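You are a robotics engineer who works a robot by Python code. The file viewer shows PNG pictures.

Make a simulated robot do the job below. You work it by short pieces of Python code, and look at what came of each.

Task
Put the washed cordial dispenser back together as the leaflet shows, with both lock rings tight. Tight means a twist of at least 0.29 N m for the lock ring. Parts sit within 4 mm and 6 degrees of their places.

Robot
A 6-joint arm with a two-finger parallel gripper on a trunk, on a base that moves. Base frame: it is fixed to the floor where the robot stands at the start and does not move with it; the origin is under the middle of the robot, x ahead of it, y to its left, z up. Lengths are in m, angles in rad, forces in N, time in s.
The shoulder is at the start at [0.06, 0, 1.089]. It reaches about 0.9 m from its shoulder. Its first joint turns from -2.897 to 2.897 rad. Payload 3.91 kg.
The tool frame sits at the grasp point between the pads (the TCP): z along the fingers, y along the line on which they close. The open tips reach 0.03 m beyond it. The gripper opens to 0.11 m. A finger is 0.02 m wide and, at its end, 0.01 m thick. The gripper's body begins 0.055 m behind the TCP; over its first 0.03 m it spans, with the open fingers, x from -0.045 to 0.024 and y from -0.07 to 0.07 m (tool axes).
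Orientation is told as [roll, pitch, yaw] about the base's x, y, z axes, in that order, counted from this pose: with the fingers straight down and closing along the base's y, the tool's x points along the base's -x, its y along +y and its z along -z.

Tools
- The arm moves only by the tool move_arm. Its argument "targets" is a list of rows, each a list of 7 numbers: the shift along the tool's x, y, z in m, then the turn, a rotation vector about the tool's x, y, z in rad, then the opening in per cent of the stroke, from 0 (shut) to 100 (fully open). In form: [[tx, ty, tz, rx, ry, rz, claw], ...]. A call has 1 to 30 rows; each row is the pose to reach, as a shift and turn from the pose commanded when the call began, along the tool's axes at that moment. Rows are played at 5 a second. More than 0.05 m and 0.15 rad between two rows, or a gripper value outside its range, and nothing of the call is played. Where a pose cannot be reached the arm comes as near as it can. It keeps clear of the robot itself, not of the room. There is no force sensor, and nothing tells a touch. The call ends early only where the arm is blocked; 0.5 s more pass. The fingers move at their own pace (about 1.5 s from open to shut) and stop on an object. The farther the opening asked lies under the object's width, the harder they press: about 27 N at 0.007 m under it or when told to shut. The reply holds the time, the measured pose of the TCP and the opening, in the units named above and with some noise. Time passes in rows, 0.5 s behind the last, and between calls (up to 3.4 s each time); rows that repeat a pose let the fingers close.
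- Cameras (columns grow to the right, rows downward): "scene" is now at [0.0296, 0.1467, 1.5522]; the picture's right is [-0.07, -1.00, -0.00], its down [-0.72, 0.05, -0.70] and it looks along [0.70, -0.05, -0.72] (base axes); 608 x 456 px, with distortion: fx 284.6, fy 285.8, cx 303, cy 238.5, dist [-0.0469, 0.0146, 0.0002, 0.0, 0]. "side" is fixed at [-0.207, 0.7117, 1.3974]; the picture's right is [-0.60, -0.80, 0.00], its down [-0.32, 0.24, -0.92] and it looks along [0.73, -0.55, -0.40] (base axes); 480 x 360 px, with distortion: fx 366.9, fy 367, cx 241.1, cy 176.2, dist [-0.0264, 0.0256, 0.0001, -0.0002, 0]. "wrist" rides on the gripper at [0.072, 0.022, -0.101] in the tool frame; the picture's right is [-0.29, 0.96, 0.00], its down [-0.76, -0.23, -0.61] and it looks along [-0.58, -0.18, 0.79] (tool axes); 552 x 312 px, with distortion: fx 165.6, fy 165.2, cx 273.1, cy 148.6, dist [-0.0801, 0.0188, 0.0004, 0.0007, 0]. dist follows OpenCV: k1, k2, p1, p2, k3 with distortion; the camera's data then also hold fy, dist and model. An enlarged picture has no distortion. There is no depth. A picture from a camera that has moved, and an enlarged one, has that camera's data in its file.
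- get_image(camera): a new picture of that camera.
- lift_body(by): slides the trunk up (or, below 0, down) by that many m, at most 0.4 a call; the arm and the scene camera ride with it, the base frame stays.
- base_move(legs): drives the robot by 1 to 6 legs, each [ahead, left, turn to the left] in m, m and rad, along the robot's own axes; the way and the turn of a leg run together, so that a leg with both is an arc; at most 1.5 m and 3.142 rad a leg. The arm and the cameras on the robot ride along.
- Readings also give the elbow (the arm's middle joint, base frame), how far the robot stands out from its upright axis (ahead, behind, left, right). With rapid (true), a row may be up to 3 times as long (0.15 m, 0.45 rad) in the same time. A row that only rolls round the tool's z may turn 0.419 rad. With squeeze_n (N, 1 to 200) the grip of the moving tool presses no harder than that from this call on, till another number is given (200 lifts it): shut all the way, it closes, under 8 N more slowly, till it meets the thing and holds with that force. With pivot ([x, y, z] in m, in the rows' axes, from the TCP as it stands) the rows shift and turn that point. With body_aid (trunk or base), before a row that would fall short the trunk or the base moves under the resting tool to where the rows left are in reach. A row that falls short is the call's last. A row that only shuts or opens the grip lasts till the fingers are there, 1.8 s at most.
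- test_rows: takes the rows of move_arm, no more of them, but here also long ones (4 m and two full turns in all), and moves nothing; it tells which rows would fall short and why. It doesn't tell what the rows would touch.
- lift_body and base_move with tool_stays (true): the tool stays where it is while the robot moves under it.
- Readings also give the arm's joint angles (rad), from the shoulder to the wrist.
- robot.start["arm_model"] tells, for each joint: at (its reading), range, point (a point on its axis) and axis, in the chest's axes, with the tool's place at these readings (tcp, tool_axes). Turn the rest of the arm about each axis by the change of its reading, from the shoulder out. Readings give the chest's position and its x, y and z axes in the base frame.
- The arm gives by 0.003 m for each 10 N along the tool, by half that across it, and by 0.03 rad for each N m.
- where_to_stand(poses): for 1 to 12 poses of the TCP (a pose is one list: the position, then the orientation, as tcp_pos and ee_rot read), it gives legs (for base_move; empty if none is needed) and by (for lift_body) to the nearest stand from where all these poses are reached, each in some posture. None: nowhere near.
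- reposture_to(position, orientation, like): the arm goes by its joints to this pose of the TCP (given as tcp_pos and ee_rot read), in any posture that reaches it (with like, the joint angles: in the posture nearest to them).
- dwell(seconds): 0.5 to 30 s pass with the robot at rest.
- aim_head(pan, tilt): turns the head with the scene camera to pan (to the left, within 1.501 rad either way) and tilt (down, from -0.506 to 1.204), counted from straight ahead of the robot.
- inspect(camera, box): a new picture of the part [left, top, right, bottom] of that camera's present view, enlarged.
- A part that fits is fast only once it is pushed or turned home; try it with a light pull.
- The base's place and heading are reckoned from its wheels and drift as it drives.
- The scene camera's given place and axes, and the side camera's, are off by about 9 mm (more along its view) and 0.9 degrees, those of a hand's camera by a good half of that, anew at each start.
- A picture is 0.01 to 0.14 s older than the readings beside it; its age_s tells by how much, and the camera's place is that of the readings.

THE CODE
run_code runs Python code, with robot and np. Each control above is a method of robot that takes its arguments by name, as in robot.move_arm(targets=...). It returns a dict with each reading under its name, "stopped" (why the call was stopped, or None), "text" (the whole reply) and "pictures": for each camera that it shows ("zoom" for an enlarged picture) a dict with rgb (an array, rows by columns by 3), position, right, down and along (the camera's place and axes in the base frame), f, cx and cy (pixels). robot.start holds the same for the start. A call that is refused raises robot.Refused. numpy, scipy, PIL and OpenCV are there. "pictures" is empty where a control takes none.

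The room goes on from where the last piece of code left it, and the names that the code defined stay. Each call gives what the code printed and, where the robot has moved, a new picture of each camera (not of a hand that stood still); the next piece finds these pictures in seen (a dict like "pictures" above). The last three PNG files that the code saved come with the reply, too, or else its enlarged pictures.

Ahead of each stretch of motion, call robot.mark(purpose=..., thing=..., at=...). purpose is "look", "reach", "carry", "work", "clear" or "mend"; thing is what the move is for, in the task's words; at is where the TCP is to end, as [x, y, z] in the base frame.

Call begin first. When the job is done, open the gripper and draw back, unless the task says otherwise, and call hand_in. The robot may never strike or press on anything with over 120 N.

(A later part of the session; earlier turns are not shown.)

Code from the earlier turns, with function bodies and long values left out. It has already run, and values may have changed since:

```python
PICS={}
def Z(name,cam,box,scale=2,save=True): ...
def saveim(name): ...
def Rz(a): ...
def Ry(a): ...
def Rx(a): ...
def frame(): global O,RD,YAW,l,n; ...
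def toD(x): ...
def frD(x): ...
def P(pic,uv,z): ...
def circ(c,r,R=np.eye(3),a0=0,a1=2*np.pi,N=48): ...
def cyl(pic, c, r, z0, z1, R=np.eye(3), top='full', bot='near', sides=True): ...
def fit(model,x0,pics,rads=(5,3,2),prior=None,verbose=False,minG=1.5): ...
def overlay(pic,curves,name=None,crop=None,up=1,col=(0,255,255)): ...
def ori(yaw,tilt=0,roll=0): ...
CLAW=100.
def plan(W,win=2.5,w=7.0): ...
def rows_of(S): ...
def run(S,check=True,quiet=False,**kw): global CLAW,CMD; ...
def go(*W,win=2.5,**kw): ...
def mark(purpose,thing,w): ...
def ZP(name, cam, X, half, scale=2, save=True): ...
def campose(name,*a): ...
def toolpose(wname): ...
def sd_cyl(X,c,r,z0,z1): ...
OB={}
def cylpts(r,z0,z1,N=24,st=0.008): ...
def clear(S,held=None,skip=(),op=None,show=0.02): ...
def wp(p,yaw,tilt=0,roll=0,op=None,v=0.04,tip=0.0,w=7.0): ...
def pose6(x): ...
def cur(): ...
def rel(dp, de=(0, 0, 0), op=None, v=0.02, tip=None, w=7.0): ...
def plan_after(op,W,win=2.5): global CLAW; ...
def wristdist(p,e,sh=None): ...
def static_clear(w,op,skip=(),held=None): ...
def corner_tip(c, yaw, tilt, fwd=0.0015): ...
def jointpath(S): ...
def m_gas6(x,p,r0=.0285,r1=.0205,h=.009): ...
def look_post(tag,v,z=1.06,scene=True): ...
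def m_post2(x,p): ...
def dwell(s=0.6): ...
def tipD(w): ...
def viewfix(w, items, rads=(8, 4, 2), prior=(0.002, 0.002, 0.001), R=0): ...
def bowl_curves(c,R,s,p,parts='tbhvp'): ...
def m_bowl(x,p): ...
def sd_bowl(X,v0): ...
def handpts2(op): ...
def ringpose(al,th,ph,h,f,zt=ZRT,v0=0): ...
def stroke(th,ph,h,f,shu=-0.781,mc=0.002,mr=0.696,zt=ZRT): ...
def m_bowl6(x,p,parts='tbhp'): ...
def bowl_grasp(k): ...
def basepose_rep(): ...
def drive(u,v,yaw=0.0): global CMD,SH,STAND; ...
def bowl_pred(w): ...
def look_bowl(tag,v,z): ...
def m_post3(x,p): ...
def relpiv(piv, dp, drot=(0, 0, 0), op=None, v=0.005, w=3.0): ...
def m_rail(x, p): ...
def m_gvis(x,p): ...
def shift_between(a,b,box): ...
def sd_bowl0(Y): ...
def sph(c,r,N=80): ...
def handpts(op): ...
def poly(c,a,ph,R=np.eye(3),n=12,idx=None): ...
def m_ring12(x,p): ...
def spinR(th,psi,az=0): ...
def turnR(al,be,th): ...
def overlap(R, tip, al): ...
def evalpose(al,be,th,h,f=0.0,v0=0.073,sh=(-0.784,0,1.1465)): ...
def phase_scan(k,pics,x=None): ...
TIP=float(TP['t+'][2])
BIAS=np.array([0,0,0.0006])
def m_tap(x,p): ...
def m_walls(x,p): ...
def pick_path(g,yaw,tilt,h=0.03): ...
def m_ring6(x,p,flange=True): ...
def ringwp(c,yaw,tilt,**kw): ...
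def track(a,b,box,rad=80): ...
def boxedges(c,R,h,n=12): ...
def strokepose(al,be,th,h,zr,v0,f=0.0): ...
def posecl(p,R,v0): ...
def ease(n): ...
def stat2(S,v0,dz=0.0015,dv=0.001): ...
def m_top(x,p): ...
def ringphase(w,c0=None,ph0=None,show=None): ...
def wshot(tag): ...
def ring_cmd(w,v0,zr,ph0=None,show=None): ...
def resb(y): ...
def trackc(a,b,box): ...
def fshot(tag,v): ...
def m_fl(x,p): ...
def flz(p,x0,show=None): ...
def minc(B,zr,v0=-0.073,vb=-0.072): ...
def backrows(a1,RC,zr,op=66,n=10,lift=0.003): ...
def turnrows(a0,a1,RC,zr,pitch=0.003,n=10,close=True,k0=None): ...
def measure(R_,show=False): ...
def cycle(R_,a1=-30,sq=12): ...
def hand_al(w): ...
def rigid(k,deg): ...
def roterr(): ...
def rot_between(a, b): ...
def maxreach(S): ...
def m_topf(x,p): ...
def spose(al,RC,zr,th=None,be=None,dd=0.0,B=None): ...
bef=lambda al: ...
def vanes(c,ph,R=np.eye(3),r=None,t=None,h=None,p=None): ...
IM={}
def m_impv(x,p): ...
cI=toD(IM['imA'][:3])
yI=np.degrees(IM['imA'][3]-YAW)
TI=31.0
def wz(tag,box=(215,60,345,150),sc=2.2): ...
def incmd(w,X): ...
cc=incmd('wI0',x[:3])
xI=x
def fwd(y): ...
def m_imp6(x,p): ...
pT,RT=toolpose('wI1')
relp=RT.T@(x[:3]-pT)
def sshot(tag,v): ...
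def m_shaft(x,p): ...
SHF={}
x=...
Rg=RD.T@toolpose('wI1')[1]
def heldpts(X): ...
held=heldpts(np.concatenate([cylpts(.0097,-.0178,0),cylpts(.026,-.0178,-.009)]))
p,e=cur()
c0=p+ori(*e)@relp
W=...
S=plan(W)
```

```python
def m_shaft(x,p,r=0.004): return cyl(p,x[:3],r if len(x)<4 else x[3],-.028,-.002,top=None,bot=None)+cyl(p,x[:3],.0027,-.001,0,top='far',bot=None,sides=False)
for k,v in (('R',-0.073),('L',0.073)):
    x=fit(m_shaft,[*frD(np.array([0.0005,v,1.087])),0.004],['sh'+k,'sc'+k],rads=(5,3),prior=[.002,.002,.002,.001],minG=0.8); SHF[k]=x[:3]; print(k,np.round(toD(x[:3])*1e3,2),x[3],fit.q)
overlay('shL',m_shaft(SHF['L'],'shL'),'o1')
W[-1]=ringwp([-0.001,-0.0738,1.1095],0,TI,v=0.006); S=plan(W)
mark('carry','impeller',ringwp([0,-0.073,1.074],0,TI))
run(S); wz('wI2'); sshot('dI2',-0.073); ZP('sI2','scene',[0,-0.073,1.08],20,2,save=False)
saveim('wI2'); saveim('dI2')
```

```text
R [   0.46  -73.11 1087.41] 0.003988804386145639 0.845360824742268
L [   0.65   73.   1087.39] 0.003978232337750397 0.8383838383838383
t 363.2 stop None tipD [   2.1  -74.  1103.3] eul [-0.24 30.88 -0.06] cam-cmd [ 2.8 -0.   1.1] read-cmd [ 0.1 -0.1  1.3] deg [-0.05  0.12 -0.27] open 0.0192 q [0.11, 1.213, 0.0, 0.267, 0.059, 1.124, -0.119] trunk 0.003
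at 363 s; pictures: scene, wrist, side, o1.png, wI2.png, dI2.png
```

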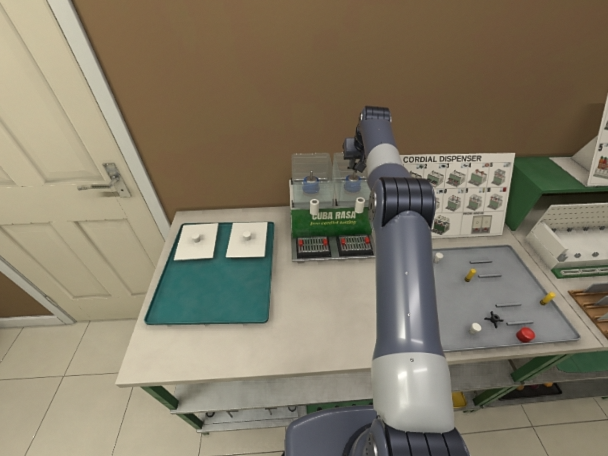

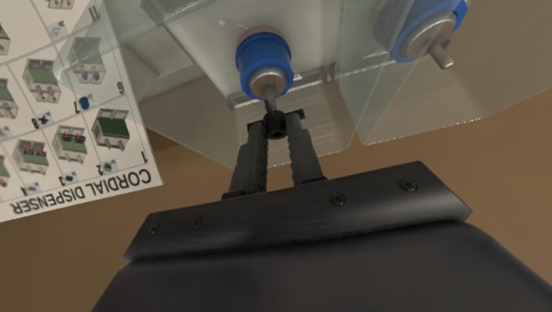

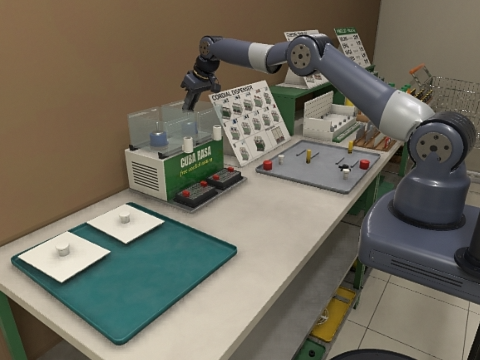

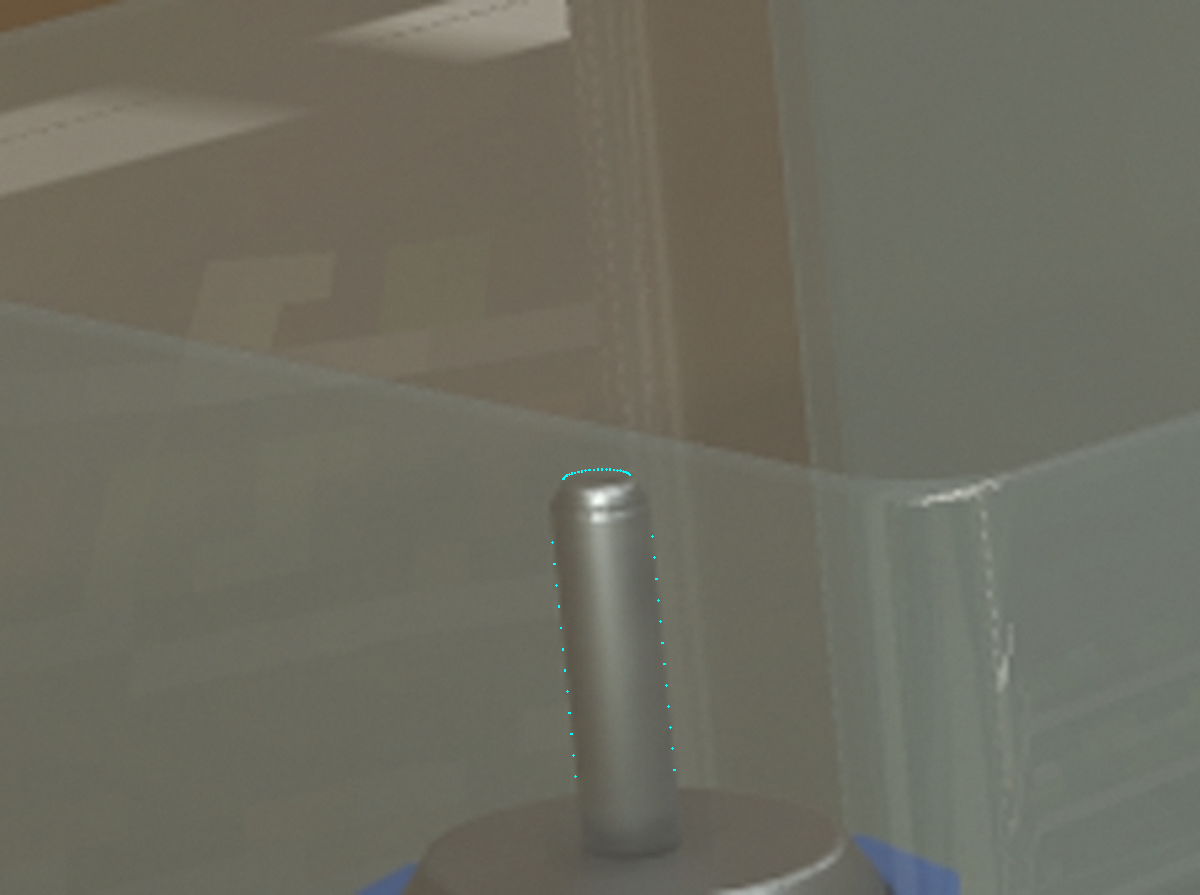

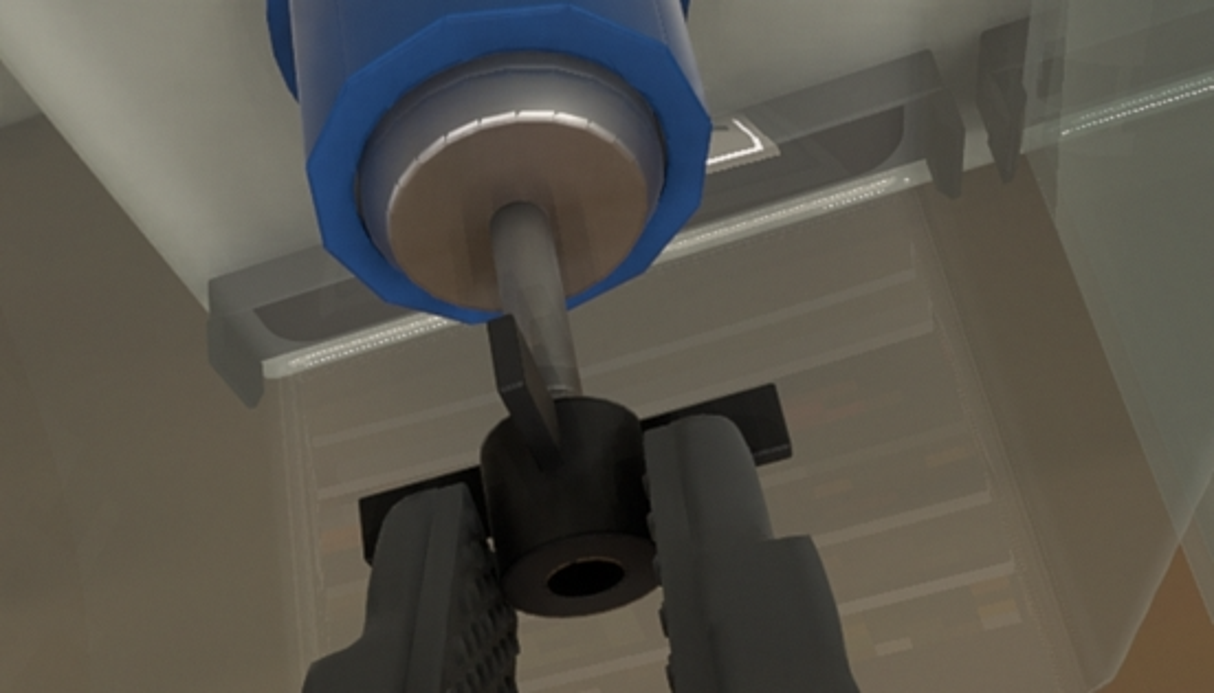

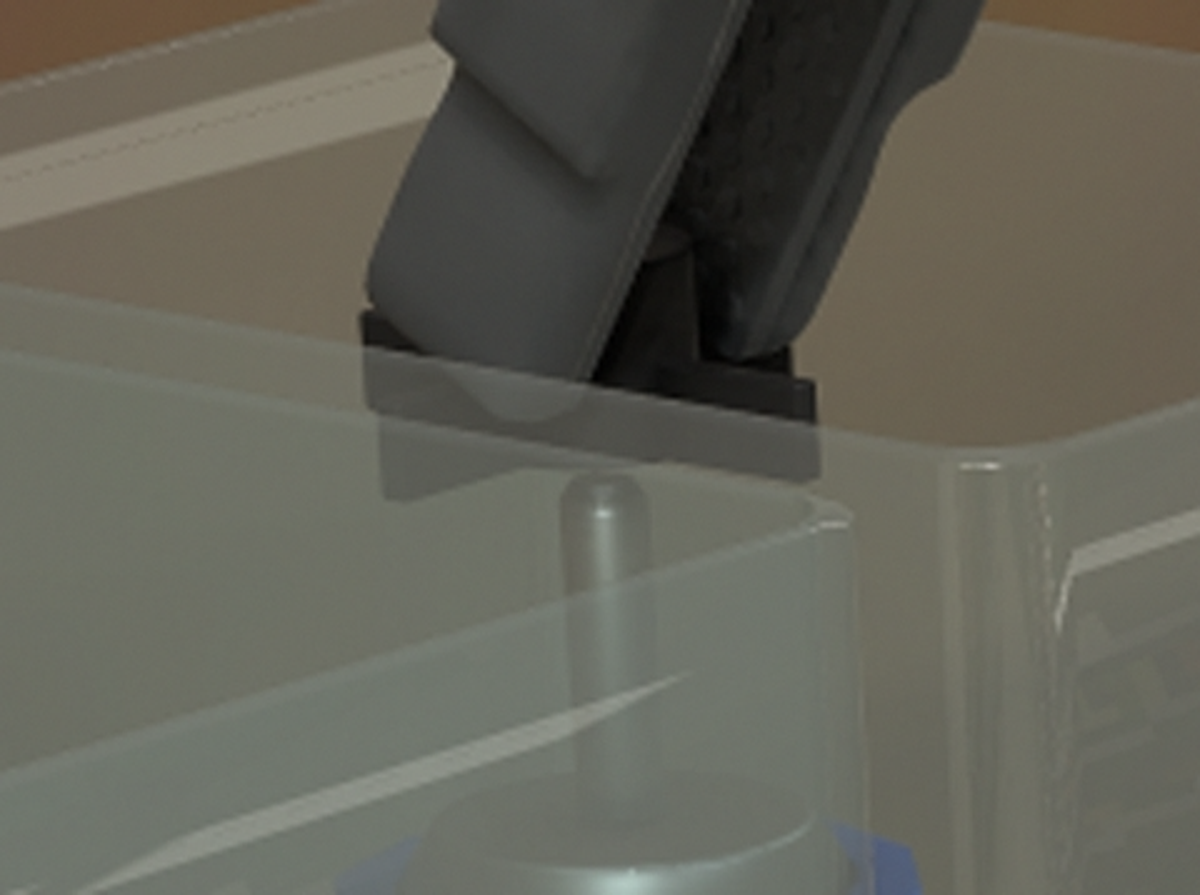

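```python
def shaft_sides(c,p,z0=-.027,z1=-.008): return cyl(p,c,.004,z0,z1,top=None,bot=None)
def align(w,d,xw,m_side,m_static,prior=0.0015,show=True,rads=(14,8,4,2),minG=0.8):
    # xw: the held part as the wrist picture has it; y: the error of that picture's place
    def mm(y,p):
        if PICS[p]['cam']=='wrist': return [c-y for c in m_static(p)]
        x=np.array(xw,float); x[:3]+=y; return m_side(x,p)
    y=fit(mm,np.zeros(3),[w]+list(d),rads=rads,prior=[prior]*3,minG=minG); print('pose error',np.round(y@RD*1e3,2),'q',round(fit.q,2))
    if show:
        for i,p in enumerate([w]+list(d)): overlay(p,mm(y,p),'o%d'%(i+1))
    return xw[:3]+y
def m_vends(x,p):
    R=Rx(x[4])@Ry(x[5]); V=vanes(x[:3],x[3],R,p=p); o=campose(p)[0]; out=[]
    for i in range(4):
        near=((R@Rz(x[3]+i*np.pi/2)[:,0])@(o-x[:3]))>0
        out+=[V[4*i+3]]+([V[4*i+1]] if near else [])
    return out
pT,RT=toolpose('wI2'); x=fit(m_imp6,[*(pT+RT@relp),YAW,0,0],['wI2'],rads=(6,4,2),prior=[.002,.002,.002,.1,.02,.02]); print(np.round(toD(x[:3])*1e3,1),np.degrees(x[3]-YAW),np.degrees(RD.T@[x[4],x[5],0]),fit.q, RT.T@(x[:3]-pT))
X=align('wI2',['dI2'],x,m_vends,lambda p:shaft_sides(SHF['R'],p))
bot=X+Rx(x[4])@Ry(x[5])@[0,0,-0.0178]; print('bottom - shaft tip',np.round((bot-SHF['R'])@RD*1e3,2))
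```

```text
[   1.8  -73.9 1109.8] -0.21459719498836005 [-0.0724  0.0337  0.    ] 0.8793969849246231 [-0.0031  0.0001  0.0209]
pose error [-0.51  1.   -1.33] q 0.93
bottom - shaft tip [0.83 0.14 3.25]
at 363 s; pictures: o1.png, o2.png
```

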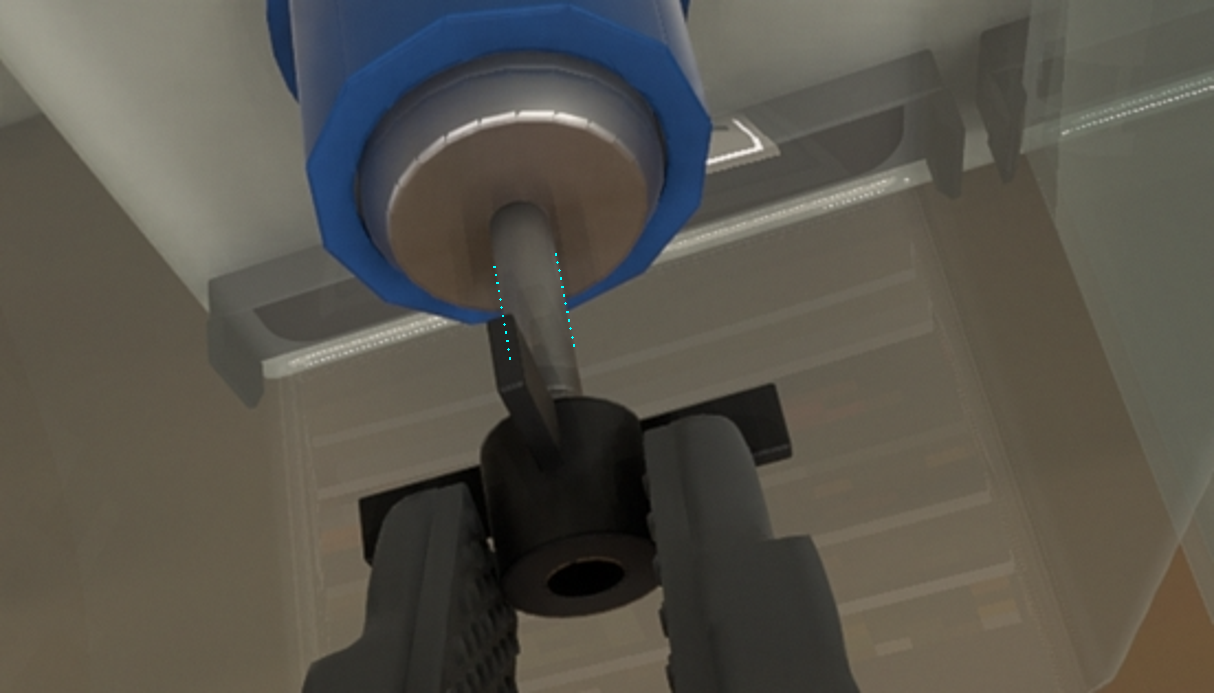

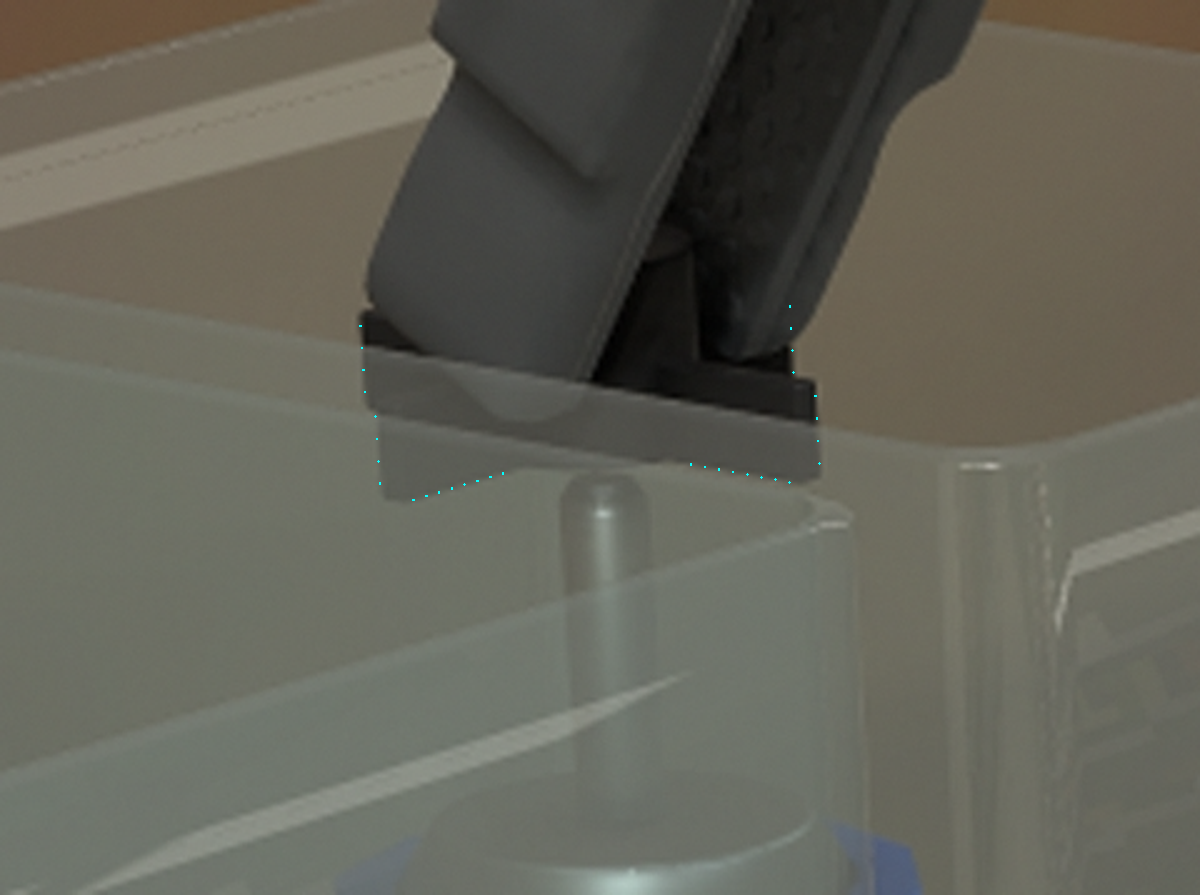

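```python
go(rel([-0.55,-0.15,-2],v=0.002),rel([-0.55,-0.15,-8.5],v=0.0025))
wz('wI3'); sshot('dI3',-0.073)
def chk(w,d,x0,c,model=m_imp6,side=m_vends,L=0.0178,static=None):
    pT,RT=toolpose(w); x=fit(model,[*(pT+RT@relp),*x0[3:]],[w],rads=(6,4,2),prior=[.002,.002,.002]+[.1,.03,.03][-(len(x0)-3):]); print('in hand',np.round((RT.T@(x[:3]-pT)-relp)*1e3,2),'tilt',np.round(np.degrees(RD.T@[x[-2],x[-1],0])[:2],1),round(fit.q,2))
    X=align(w,d,x,side,static or (lambda p:shaft_sides(c,p))); bot=X+Rx(x[-2])@Ry(x[-1])@[0,0,-L]; print('bottom - target',np.round((bot-c)@RD*1e3,2)); return x,(bot-c)@RD*1e3
x,o=chk('wI3',['dI3'],x,SHF['R'],static=lambda p:shaft_sides(SHF['R'],p,-.028,-.017))
```

```text
t 365.1 stop None tipD [  -0.5  -73.1 1094.7] eul [-0.13 30.98  0.02] cam-cmd [0.7 1.  1. ] read-cmd [-1.4  0.9  2.7] deg [ 0.02  0.02 -0.12] open 0.0192 q [0.11, 1.204, 0.0, 0.307, 0.061, 1.091, -0.122] trunk 0.003
in hand [ 0.01 -0.07  0.22] tilt [ 0.1 -0.1] 0.86
pose error [ 0.84  0.34 -0.86] q 1.0
bottom - target [-0.36  0.44 -4.9 ]
at 365 s; pictures: scene, wrist, side, o1.png, o2.png
```

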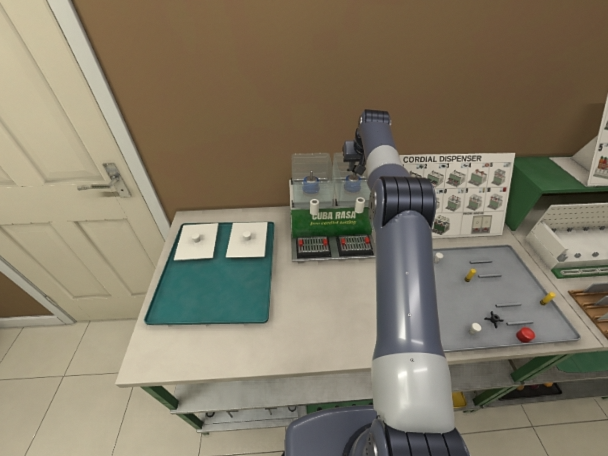

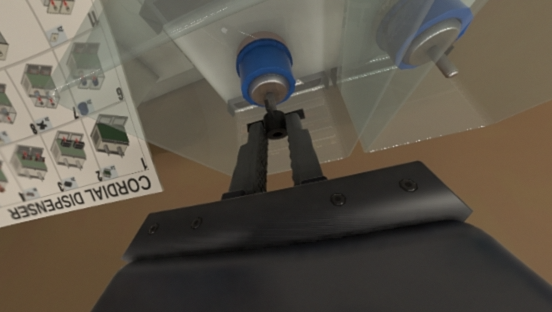

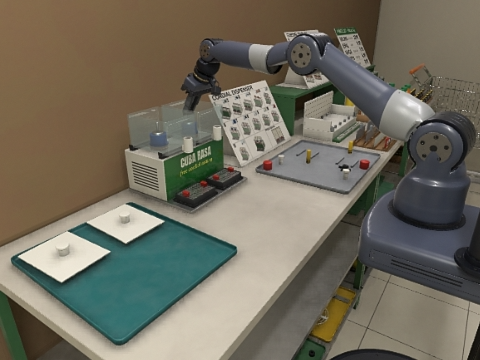

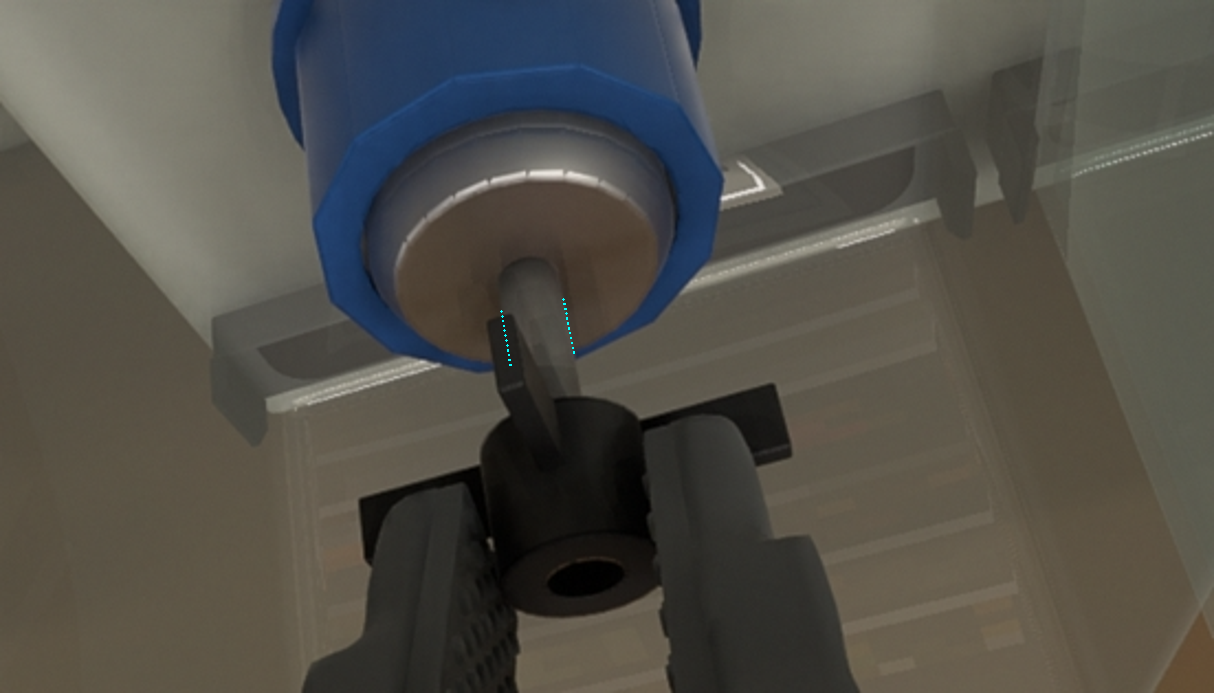

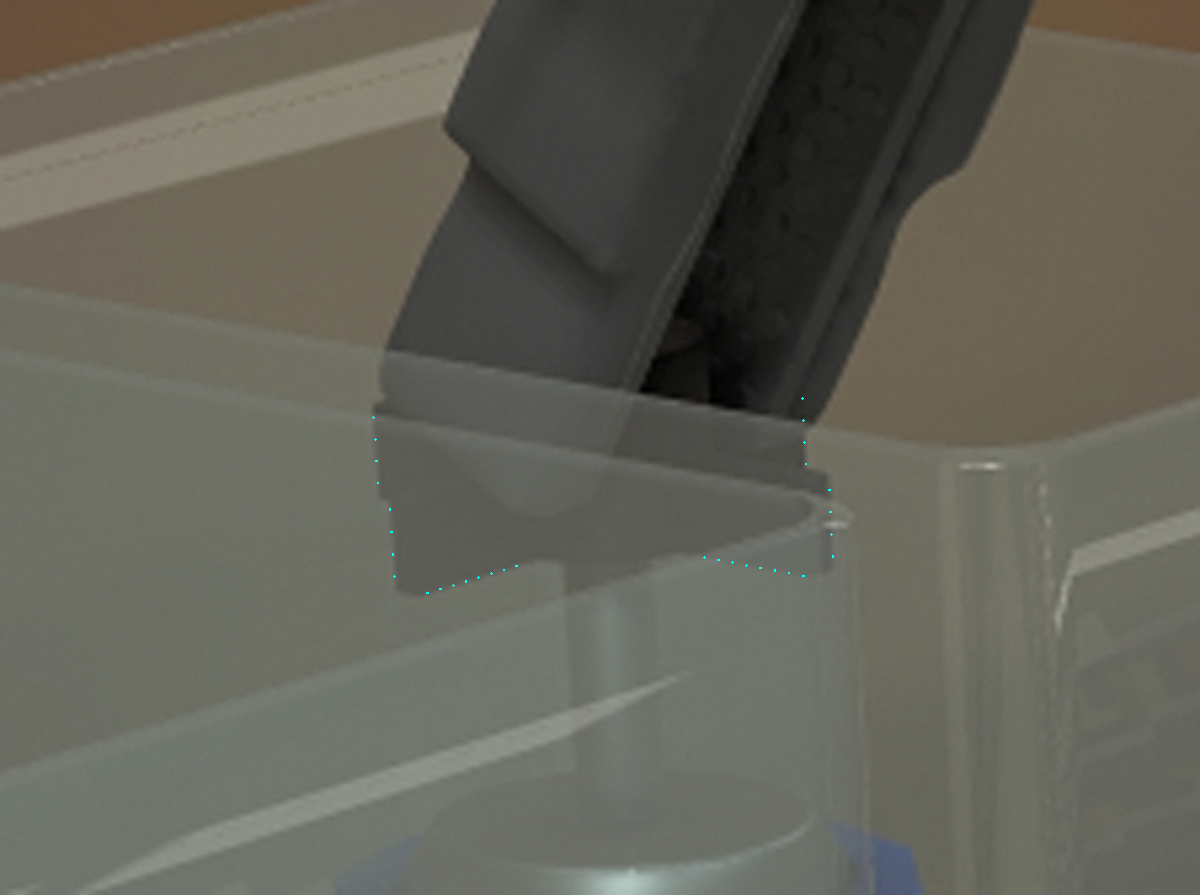

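```python
S=plan([rel([0.3,-0.4,-21],v=0.007),rel([0.3,-0.4,-28],v=0.003)]); clear(S,skip=('posts',),op=0.02)
run(S); wz('wI4'); fshot('dI4',-0.073); ZP('dI4','side',[0,-0.073,1.07],14,2.5,save=False)
pT,RT=toolpose('wI4'); x=fit(m_imp6,[*(pT+RT@relp),*x[3:]],['wI4'],rads=(6,4,2),prior=[.002,.002,.002,.1,.03,.03]); print('in hand',np.round((RT.T@(x[:3]-pT)-relp)*1e3,2),np.round(toD(x[:3])*1e3,1))
saveim('wI4'); saveim('dI4')
```

```text
rows 8 near: {'fing-ring-1': (np.float64(9.6), 7), 'body-setR': (np.float64(10.6), 7)}
t 366.9 stop None tipD [  -0.6  -73.  1069.4] eul [-0.12 31.11 -0.1 ] cam-cmd [0.3 1.5 3.7] read-cmd [0.7 0.5 2.7] deg [-0.08 -0.11 -0.17] open 0.0196 q [0.112, 1.222, 0.0, 0.356, 0.066, 1.025, -0.129] trunk 0.003
in hand [-0.11 -0.04  0.56] [  -0.6  -72.9 1075.7]
at 367 s; pictures: scene, wrist, side, wI4.png, dI4.png
```

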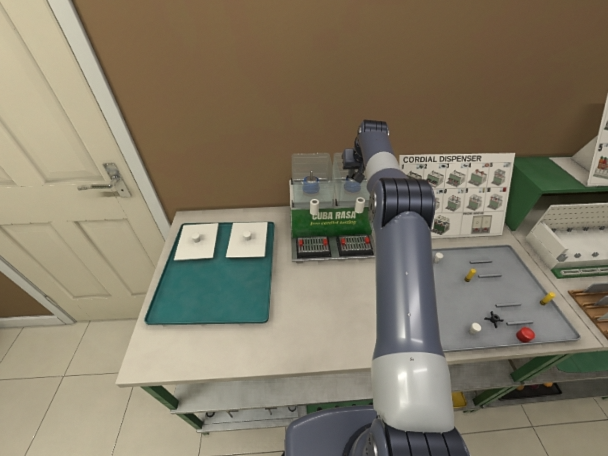

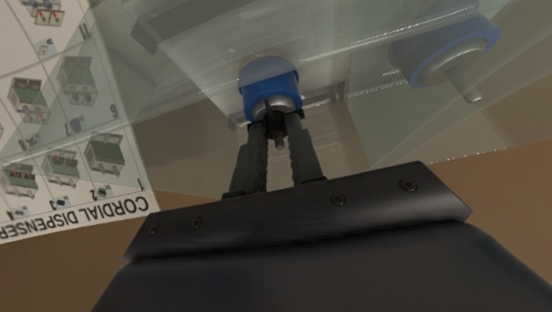

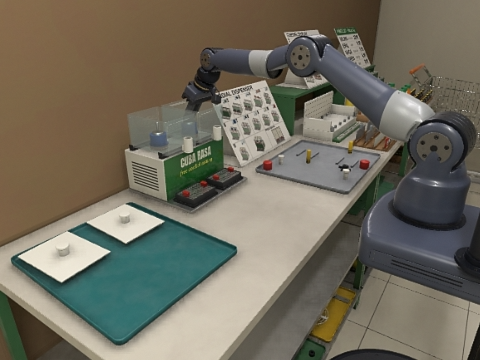

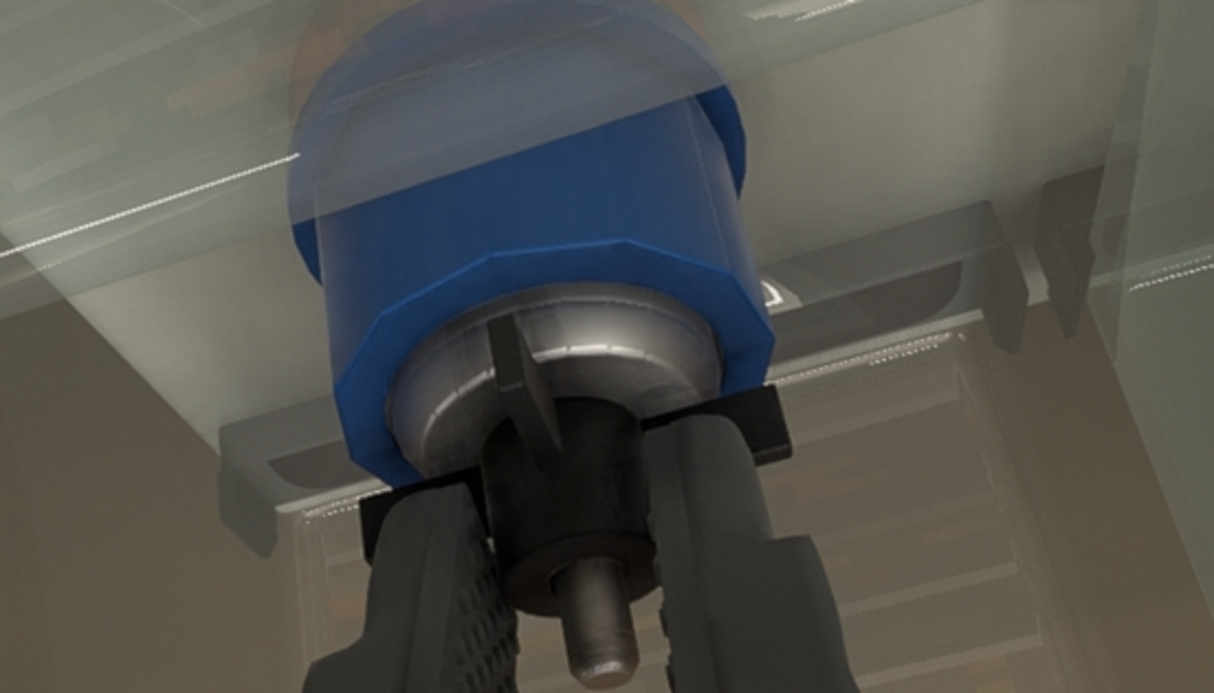

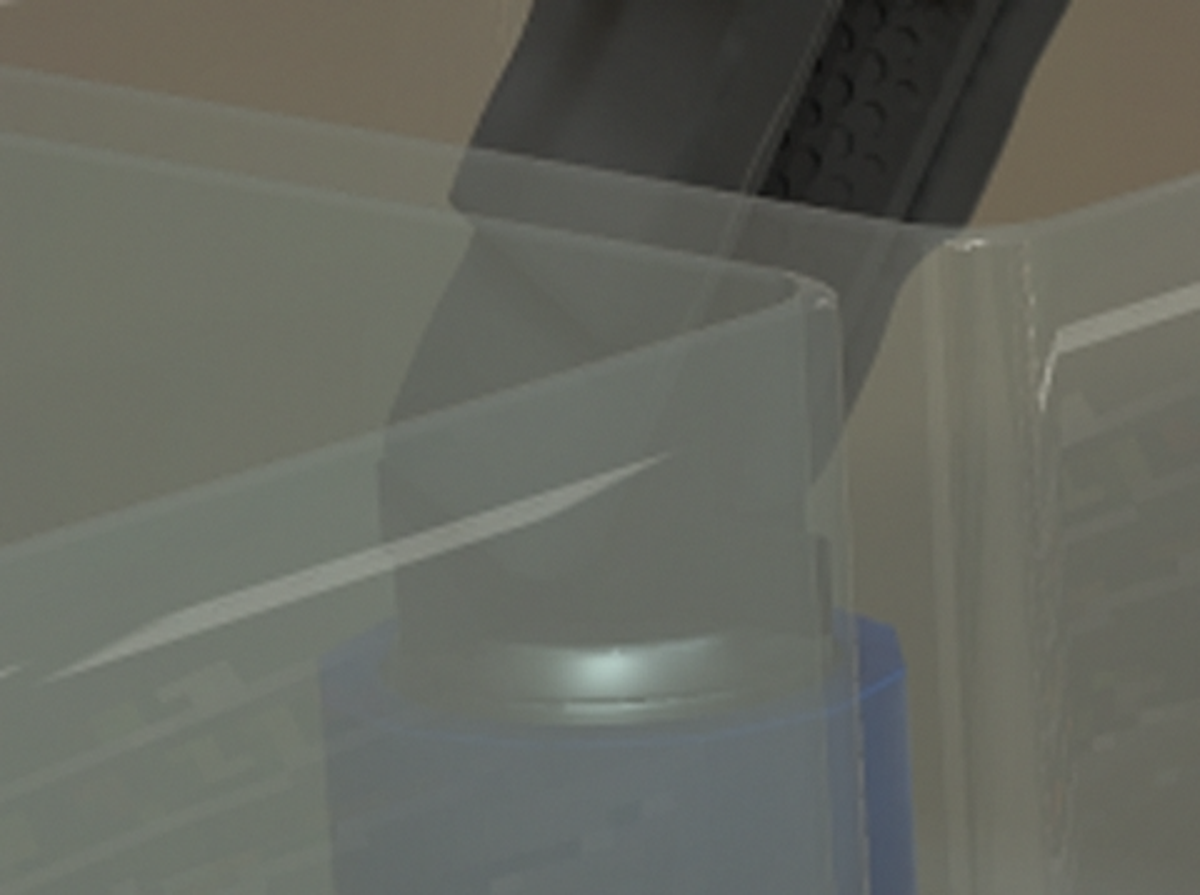

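```python
OB['impR']=lambda W: np.minimum(sd_cyl(W,[0.0005,-0.073],0.026,1.057,1.066),sd_cyl(W,[0.0005,-0.073],0.0097,1.057,1.0755))
cI=toD(IM['imB'][:3])+[0,0.001,0]; yI=np.degrees(IM['imB'][3]-YAW); print(cI,yI)
p,e=cur(); t0=p+ori(*e)[:,2]*TIP
W=[wp(t0+[-0.002,0,0.018],0,TI,v=0.015,tip=TIP),wp([-0.025,-0.074,1.12],0,TI,v=0.03,tip=TIP),wp([-0.07,-0.08,1.165],-2,TI,v=0.04,tip=TIP),wp([-0.18,-0.17,1.15],-6,TI,v=0.045,tip=TIP),wp(cI+[0.02,0.04,0.13],yI,TI,v=0.045,tip=TIP),wp(cI+[0,0,0.05],yI,TI,v=0.035,tip=TIP),wp(cI+[0,0,0.014],yI,TI,v=0.02,tip=TIP)]
S=plan_after(38,W); clear(S[1:],show=0.03); print(maxreach(S)); jointpath(S); print(robot.test_rows(targets=rows_of(S))['text'])
```

```text
[-0.4504 -0.4313  0.8742] -12.484893632391643
rows 23 near: {'fing-table': (np.float64(25.7), 22), 'fing-posts': (np.float64(4.1), 0), 'fing-imB': (np.float64(8.3), 22), 'fing-setR': (np.float64(26.8), 0), 'fing-ring-1': (np.float64(11.1), 0), 'fing-impR': (np.float64(-3.9), 0), 'body-setR': (np.float64(12.0), 0), 'body-setL': (np.float64(28.9), 0)}
0.6785
joint min [ 0.11  0.57  0.    0.36  0.07  0.48 -1.75] max [ 1.08  1.22  0.    1.62  1.02  1.04 -0.13] step [0.09 0.1  0.   0.15 0.08 0.06 0.15] err 0.0
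every row is in reach
at 367 s; pictures: scene, wrist, side
```

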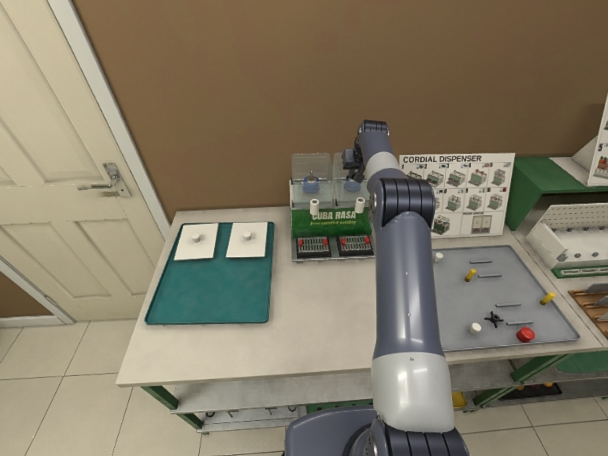

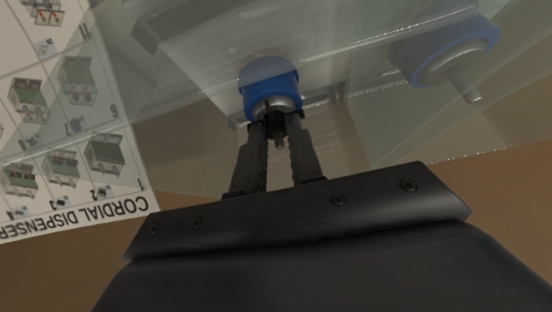

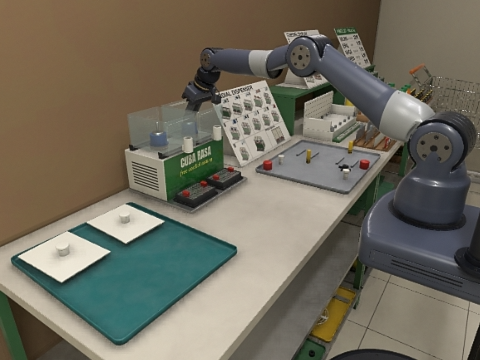

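```python
def letgo(op,W,dz=0.002,win=2.5):
    global CLAW
    c=CLAW; CLAW=op/1.1; S=plan(W,win); CLAW=c; p,e=cur(); k0=np.concatenate([p+[0,0,dz],e]); S=[(k0,op/1.1),(k0.copy(),op/1.1)]+S
    for k,cl in S[2:4]: k[2]=max(k[2],k0[2]+0.0005)
    return S
S=letgo(38,W)
mark('clear','impeller',W[2]); run(S[:8],quiet=True) if False else None
mark('reach','impeller',wp(cI+[0,0,-0.0065],yI,TI,tip=TIP)); run(S)
wz('wJ0'); x=fit(m_impv,IM['imB'],['wJ0'],rads=(20,10,5,2),prior=[.003,.003,.001,1]); print(np.round(toD(x[:3])*1e3,1),np.degrees(x[3]-YAW),fit.q); cc=incmd('wJ0',x[:3]); print(np.round(cc*1e3,1)); xI=x
overlay('wJ0',m_impv(x,'wJ0'),'o1'); ZP('sT3','scene',[0,-0.073,1.06],24,2)
```

```text
t 373.0 stop None tipD [-449.8 -429.7  888. ] eul [-12.41  31.26  -0.3 ] cam-cmd [0.6 1.8 0.3] read-cmd [-0.7  3.   0.2] deg [-0.31 -0.19 -0.08] open 0.0383 q [1.077, 0.974, 0.0, 1.539, 1.045, 0.466, -1.775] trunk 0.003
[-451.3 -431.8  873.5] -12.58252102244785 0.8737864077669902
[-452.1 -433.4  873.1]
at 373 s; pictures: scene, wrist, side, o1.png, sT3.png
```

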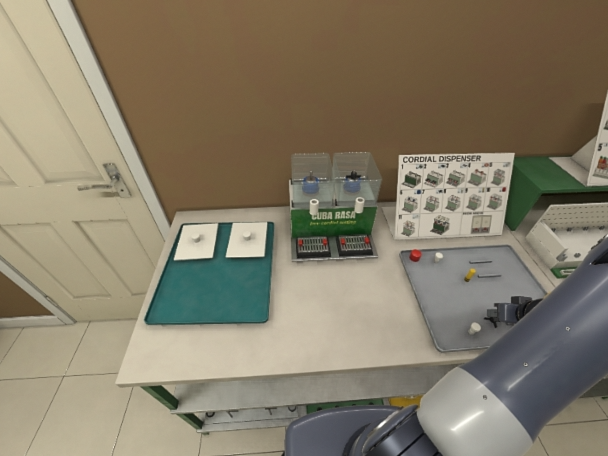

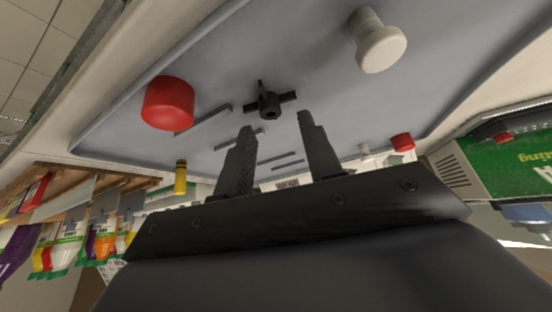

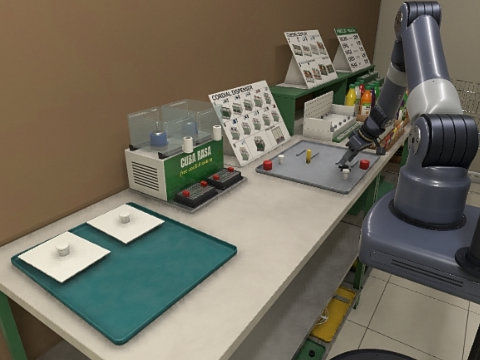

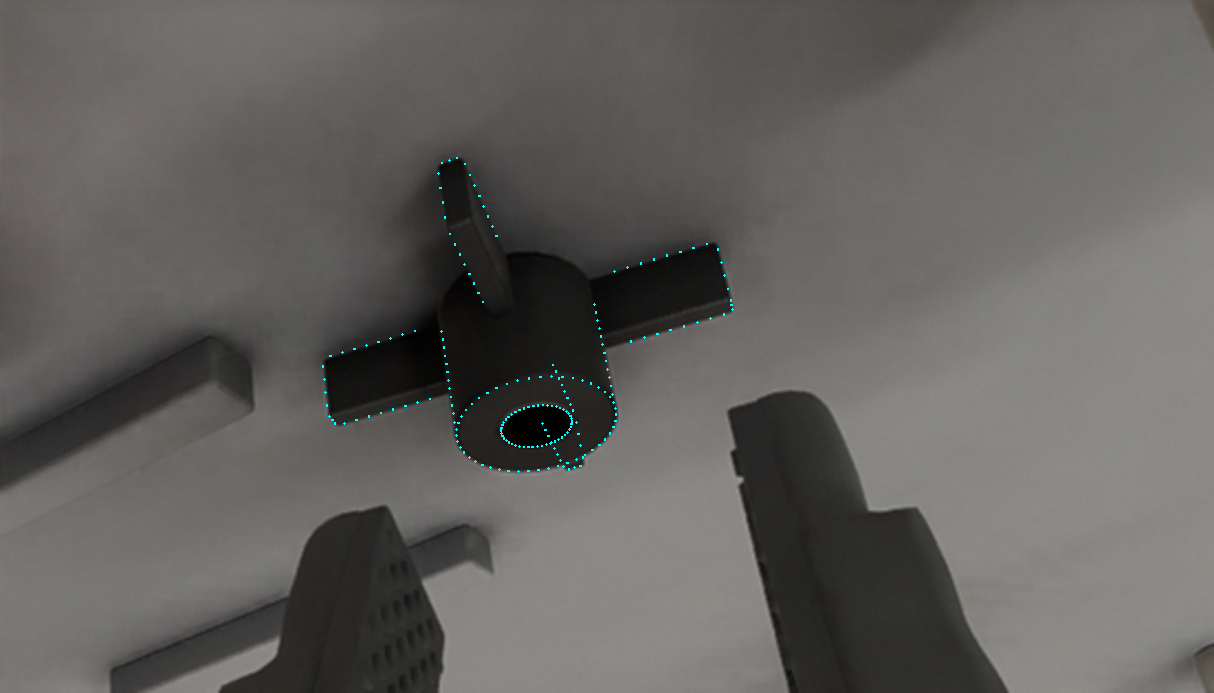

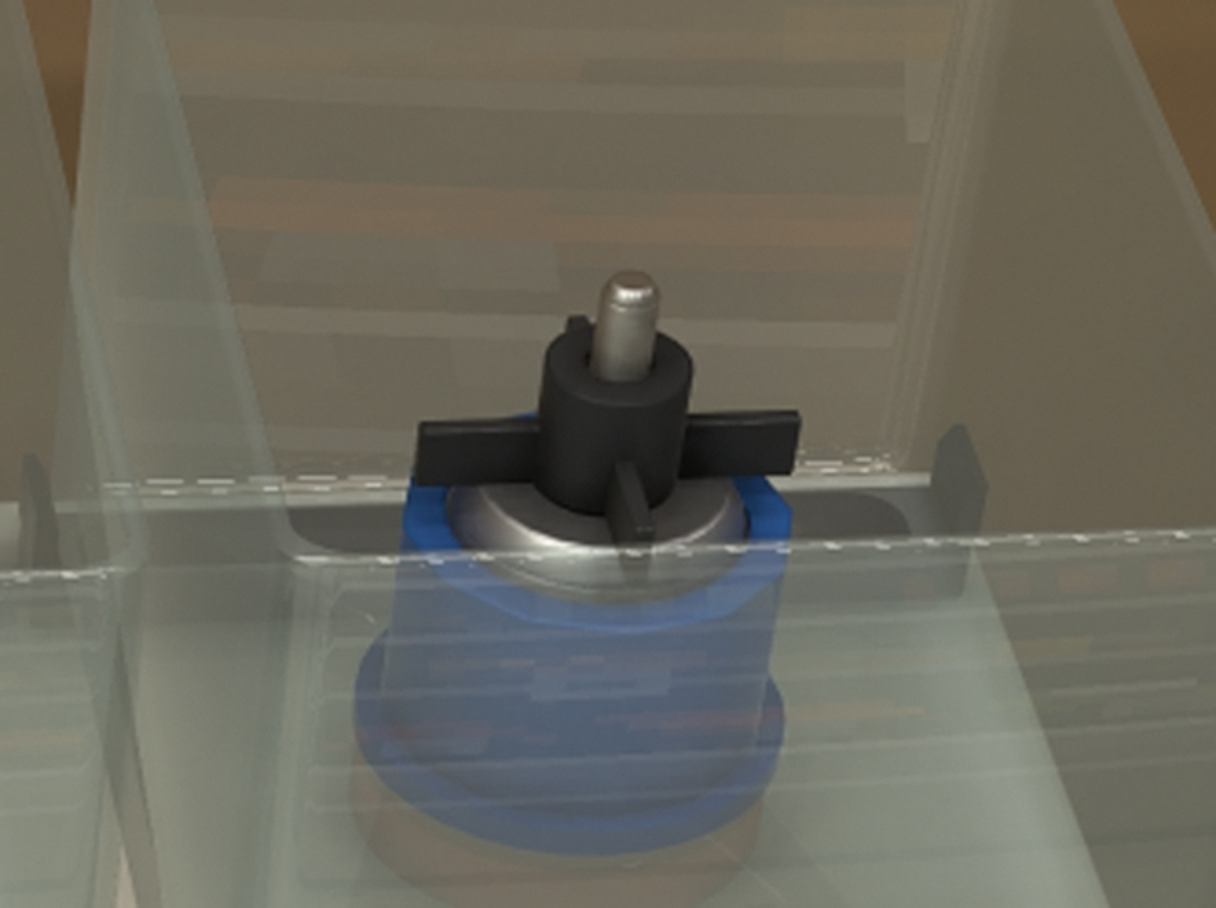

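```python
print('rib end',np.round((toD(P('wJ0',(215,340),0.8568))-toD(xI[:3]))*1e3,1),np.round((toD(P('wJ0',(252,360),0.8568))-toD(xI[:3]))*1e3,1))
S=plan([wp(cc+BIAS+fwd(yI)*0.0008+[0,0.0005,-0.0064],yI,TI,v=0.01,tip=TIP,op=31)]); clear(S,skip=('imB',),show=0.02)
run(S+[(S[-1][0],0.)],squeeze_n=15)
wz('wJ1'); x=fit(m_imp6,[*xI,0,0],['wJ1'],rads=(14,8,4,2),prior=[.003,.003,.002,.1,.02,.02]); print(np.round(toD(x[:3])*1e3,1),np.degrees(x[3]-YAW),np.degrees(x[4:]),fit.q)
pT,RT=toolpose('wJ1'); relp=RT.T@(x[:3]-pT); print(relp,'tip depth',(x[2]-(pT+RT[:,2]*TIP)[2])*1e3); overlay('wJ1',m_imp6(x,'wJ1'),'o1')
OB.pop('imB',None); Rg=RD.T@RT
held=heldpts(np.concatenate([cylpts(.0097,-.0178,0),cylpts(.026,-.0178,-.009)]))
p,e=cur(); c0=p+ori(*e)@relp
W=[ringwp(c0+[0,0,0.055],yI,TI,v=0.025),ringwp(c0+[0.03,0.06,0.13],-11,TI,v=0.045),ringwp([-0.21,-0.05,1.145],-3,TI,v=0.045),ringwp([-0.13,0.052,1.165],0,31.5,v=0.04),ringwp([-0.055,0.072,1.150],0,33,v=0.035),ringwp([-0.02,0.0723,1.123],0,32,v=0.02),ringwp([-0.0012,0.0723,1.116],0,TI,v=0.012),ringwp([-0.0012,0.0723,1.1095],0,TI,v=0.006)]
S=plan(W); clear(S,held=held,op=0.02,show=0.025); print(maxreach(S)); jointpath(S)
```

```text
rib end [-19.  -32.1 -16.7] [-13.3 -31.1 -16.7]
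rows 5 near: {'fing-table': (np.float64(4.8), 4)}
t 375.5 stop None tipD [-450.4 -430.5  867.4] eul [-12.46  31.08  -0.01] cam-cmd [0.8 2.6 0.7] read-cmd [-1.7  1.3  0.7] deg [-0.02 -0.08  0.03] open 0.0192 q [1.08, 1.026, 0.0, 1.52, 1.096, 0.456, -1.838] trunk 0.003
[-450.4 -430.4  874.4] -12.430869881391066 [ 0.1574 -0.1334] 0.8814432989690721
[-0.0036  0.      0.0207] tip depth 6.992103657776472
rows 27 near: {'fing-table': (np.float64(7.4), 0), 'fing-posts': (np.float64(14.7), 26), 'held-table': (np.float64(1.7), 0), 'held-posts': (np.float64(7.0), 26), 'held-setL': (np.float64(17.3), 20)}
0.685
joint min [-0.12  0.47  0.    0.26 -0.08  0.46 -1.84] max [1.08 1.22 0.   1.71 1.1  1.12 0.14] step [0.1  0.1  0.   0.14 0.11 0.05 0.17] err 0.0
at 375 s; pictures: scene, wrist, side, o1.png
```

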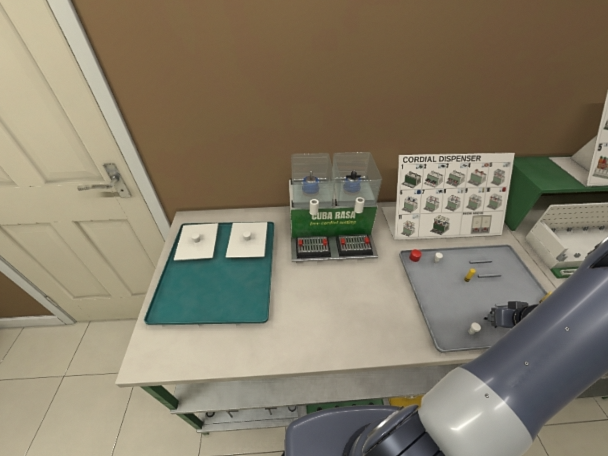

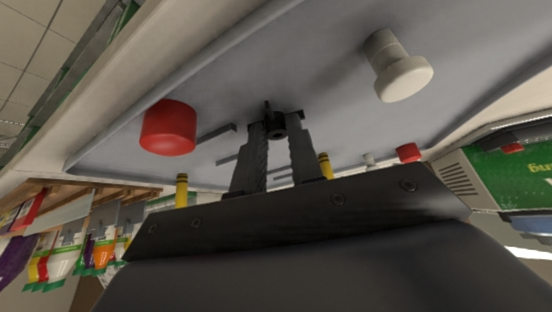

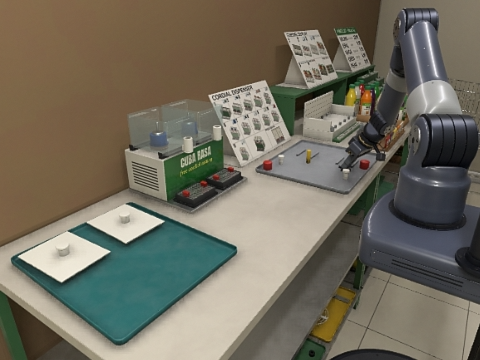

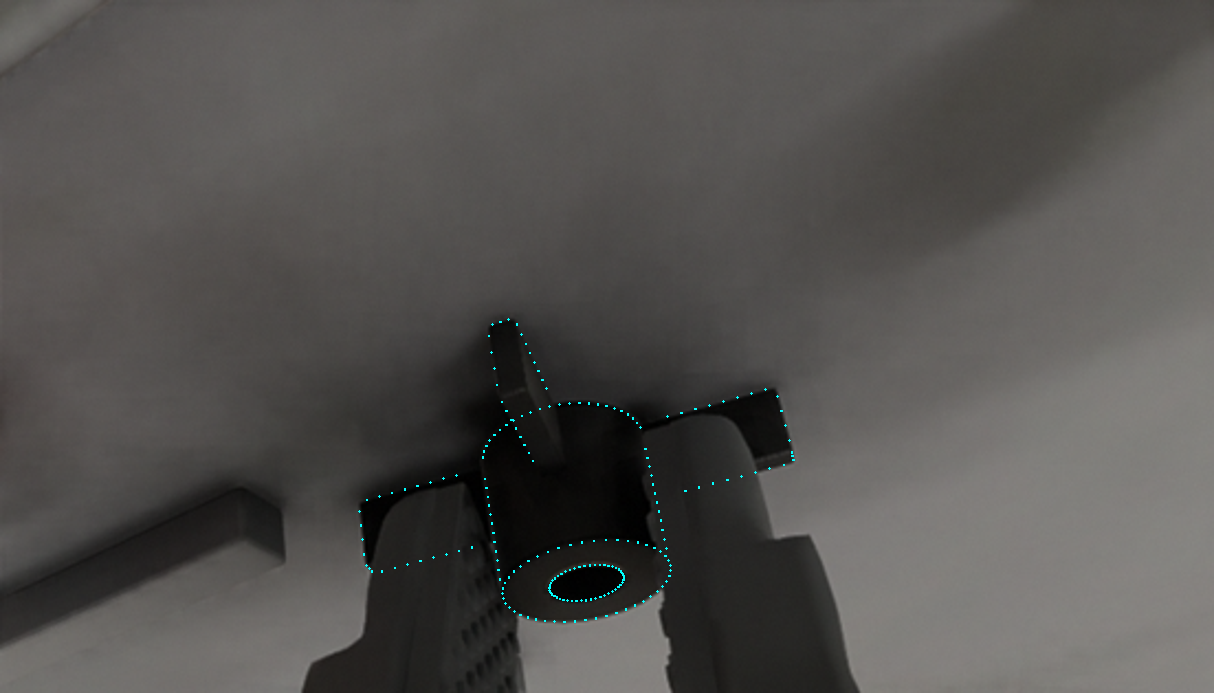

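```python
mark('carry','impeller',ringwp([0,0.073,1.075],0,TI))
run(S); wz('wJ2'); sshot('dJ2',0.073)
x,o=chk('wJ2',['dJ2'],np.r_[0,0,0,YAW,0,0],SHF['L'])
```

```text
t 381.3 stop None tipD [   1.3   74.4 1100.9] eul [-0.33 31.29 -0.04] cam-cmd [ 2.4  2.3 -1.1] read-cmd [ 1.5  1.3 -1.7] deg [-0.04 -0.29 -0.35] open 0.0192 q [-0.11, 1.206, 0.0, 0.29, -0.068, 1.101, 0.131] trunk 0.003
in hand [ 0.05  0.02 -0.05] tilt [ 0.  -0.4] 0.88
pose error [ 0.09 -0.37 -1.16] q 0.96
bottom - target [0.79 1.12 1.55]
at 381 s; pictures: scene, wrist, side, o1.png, o2.png
```

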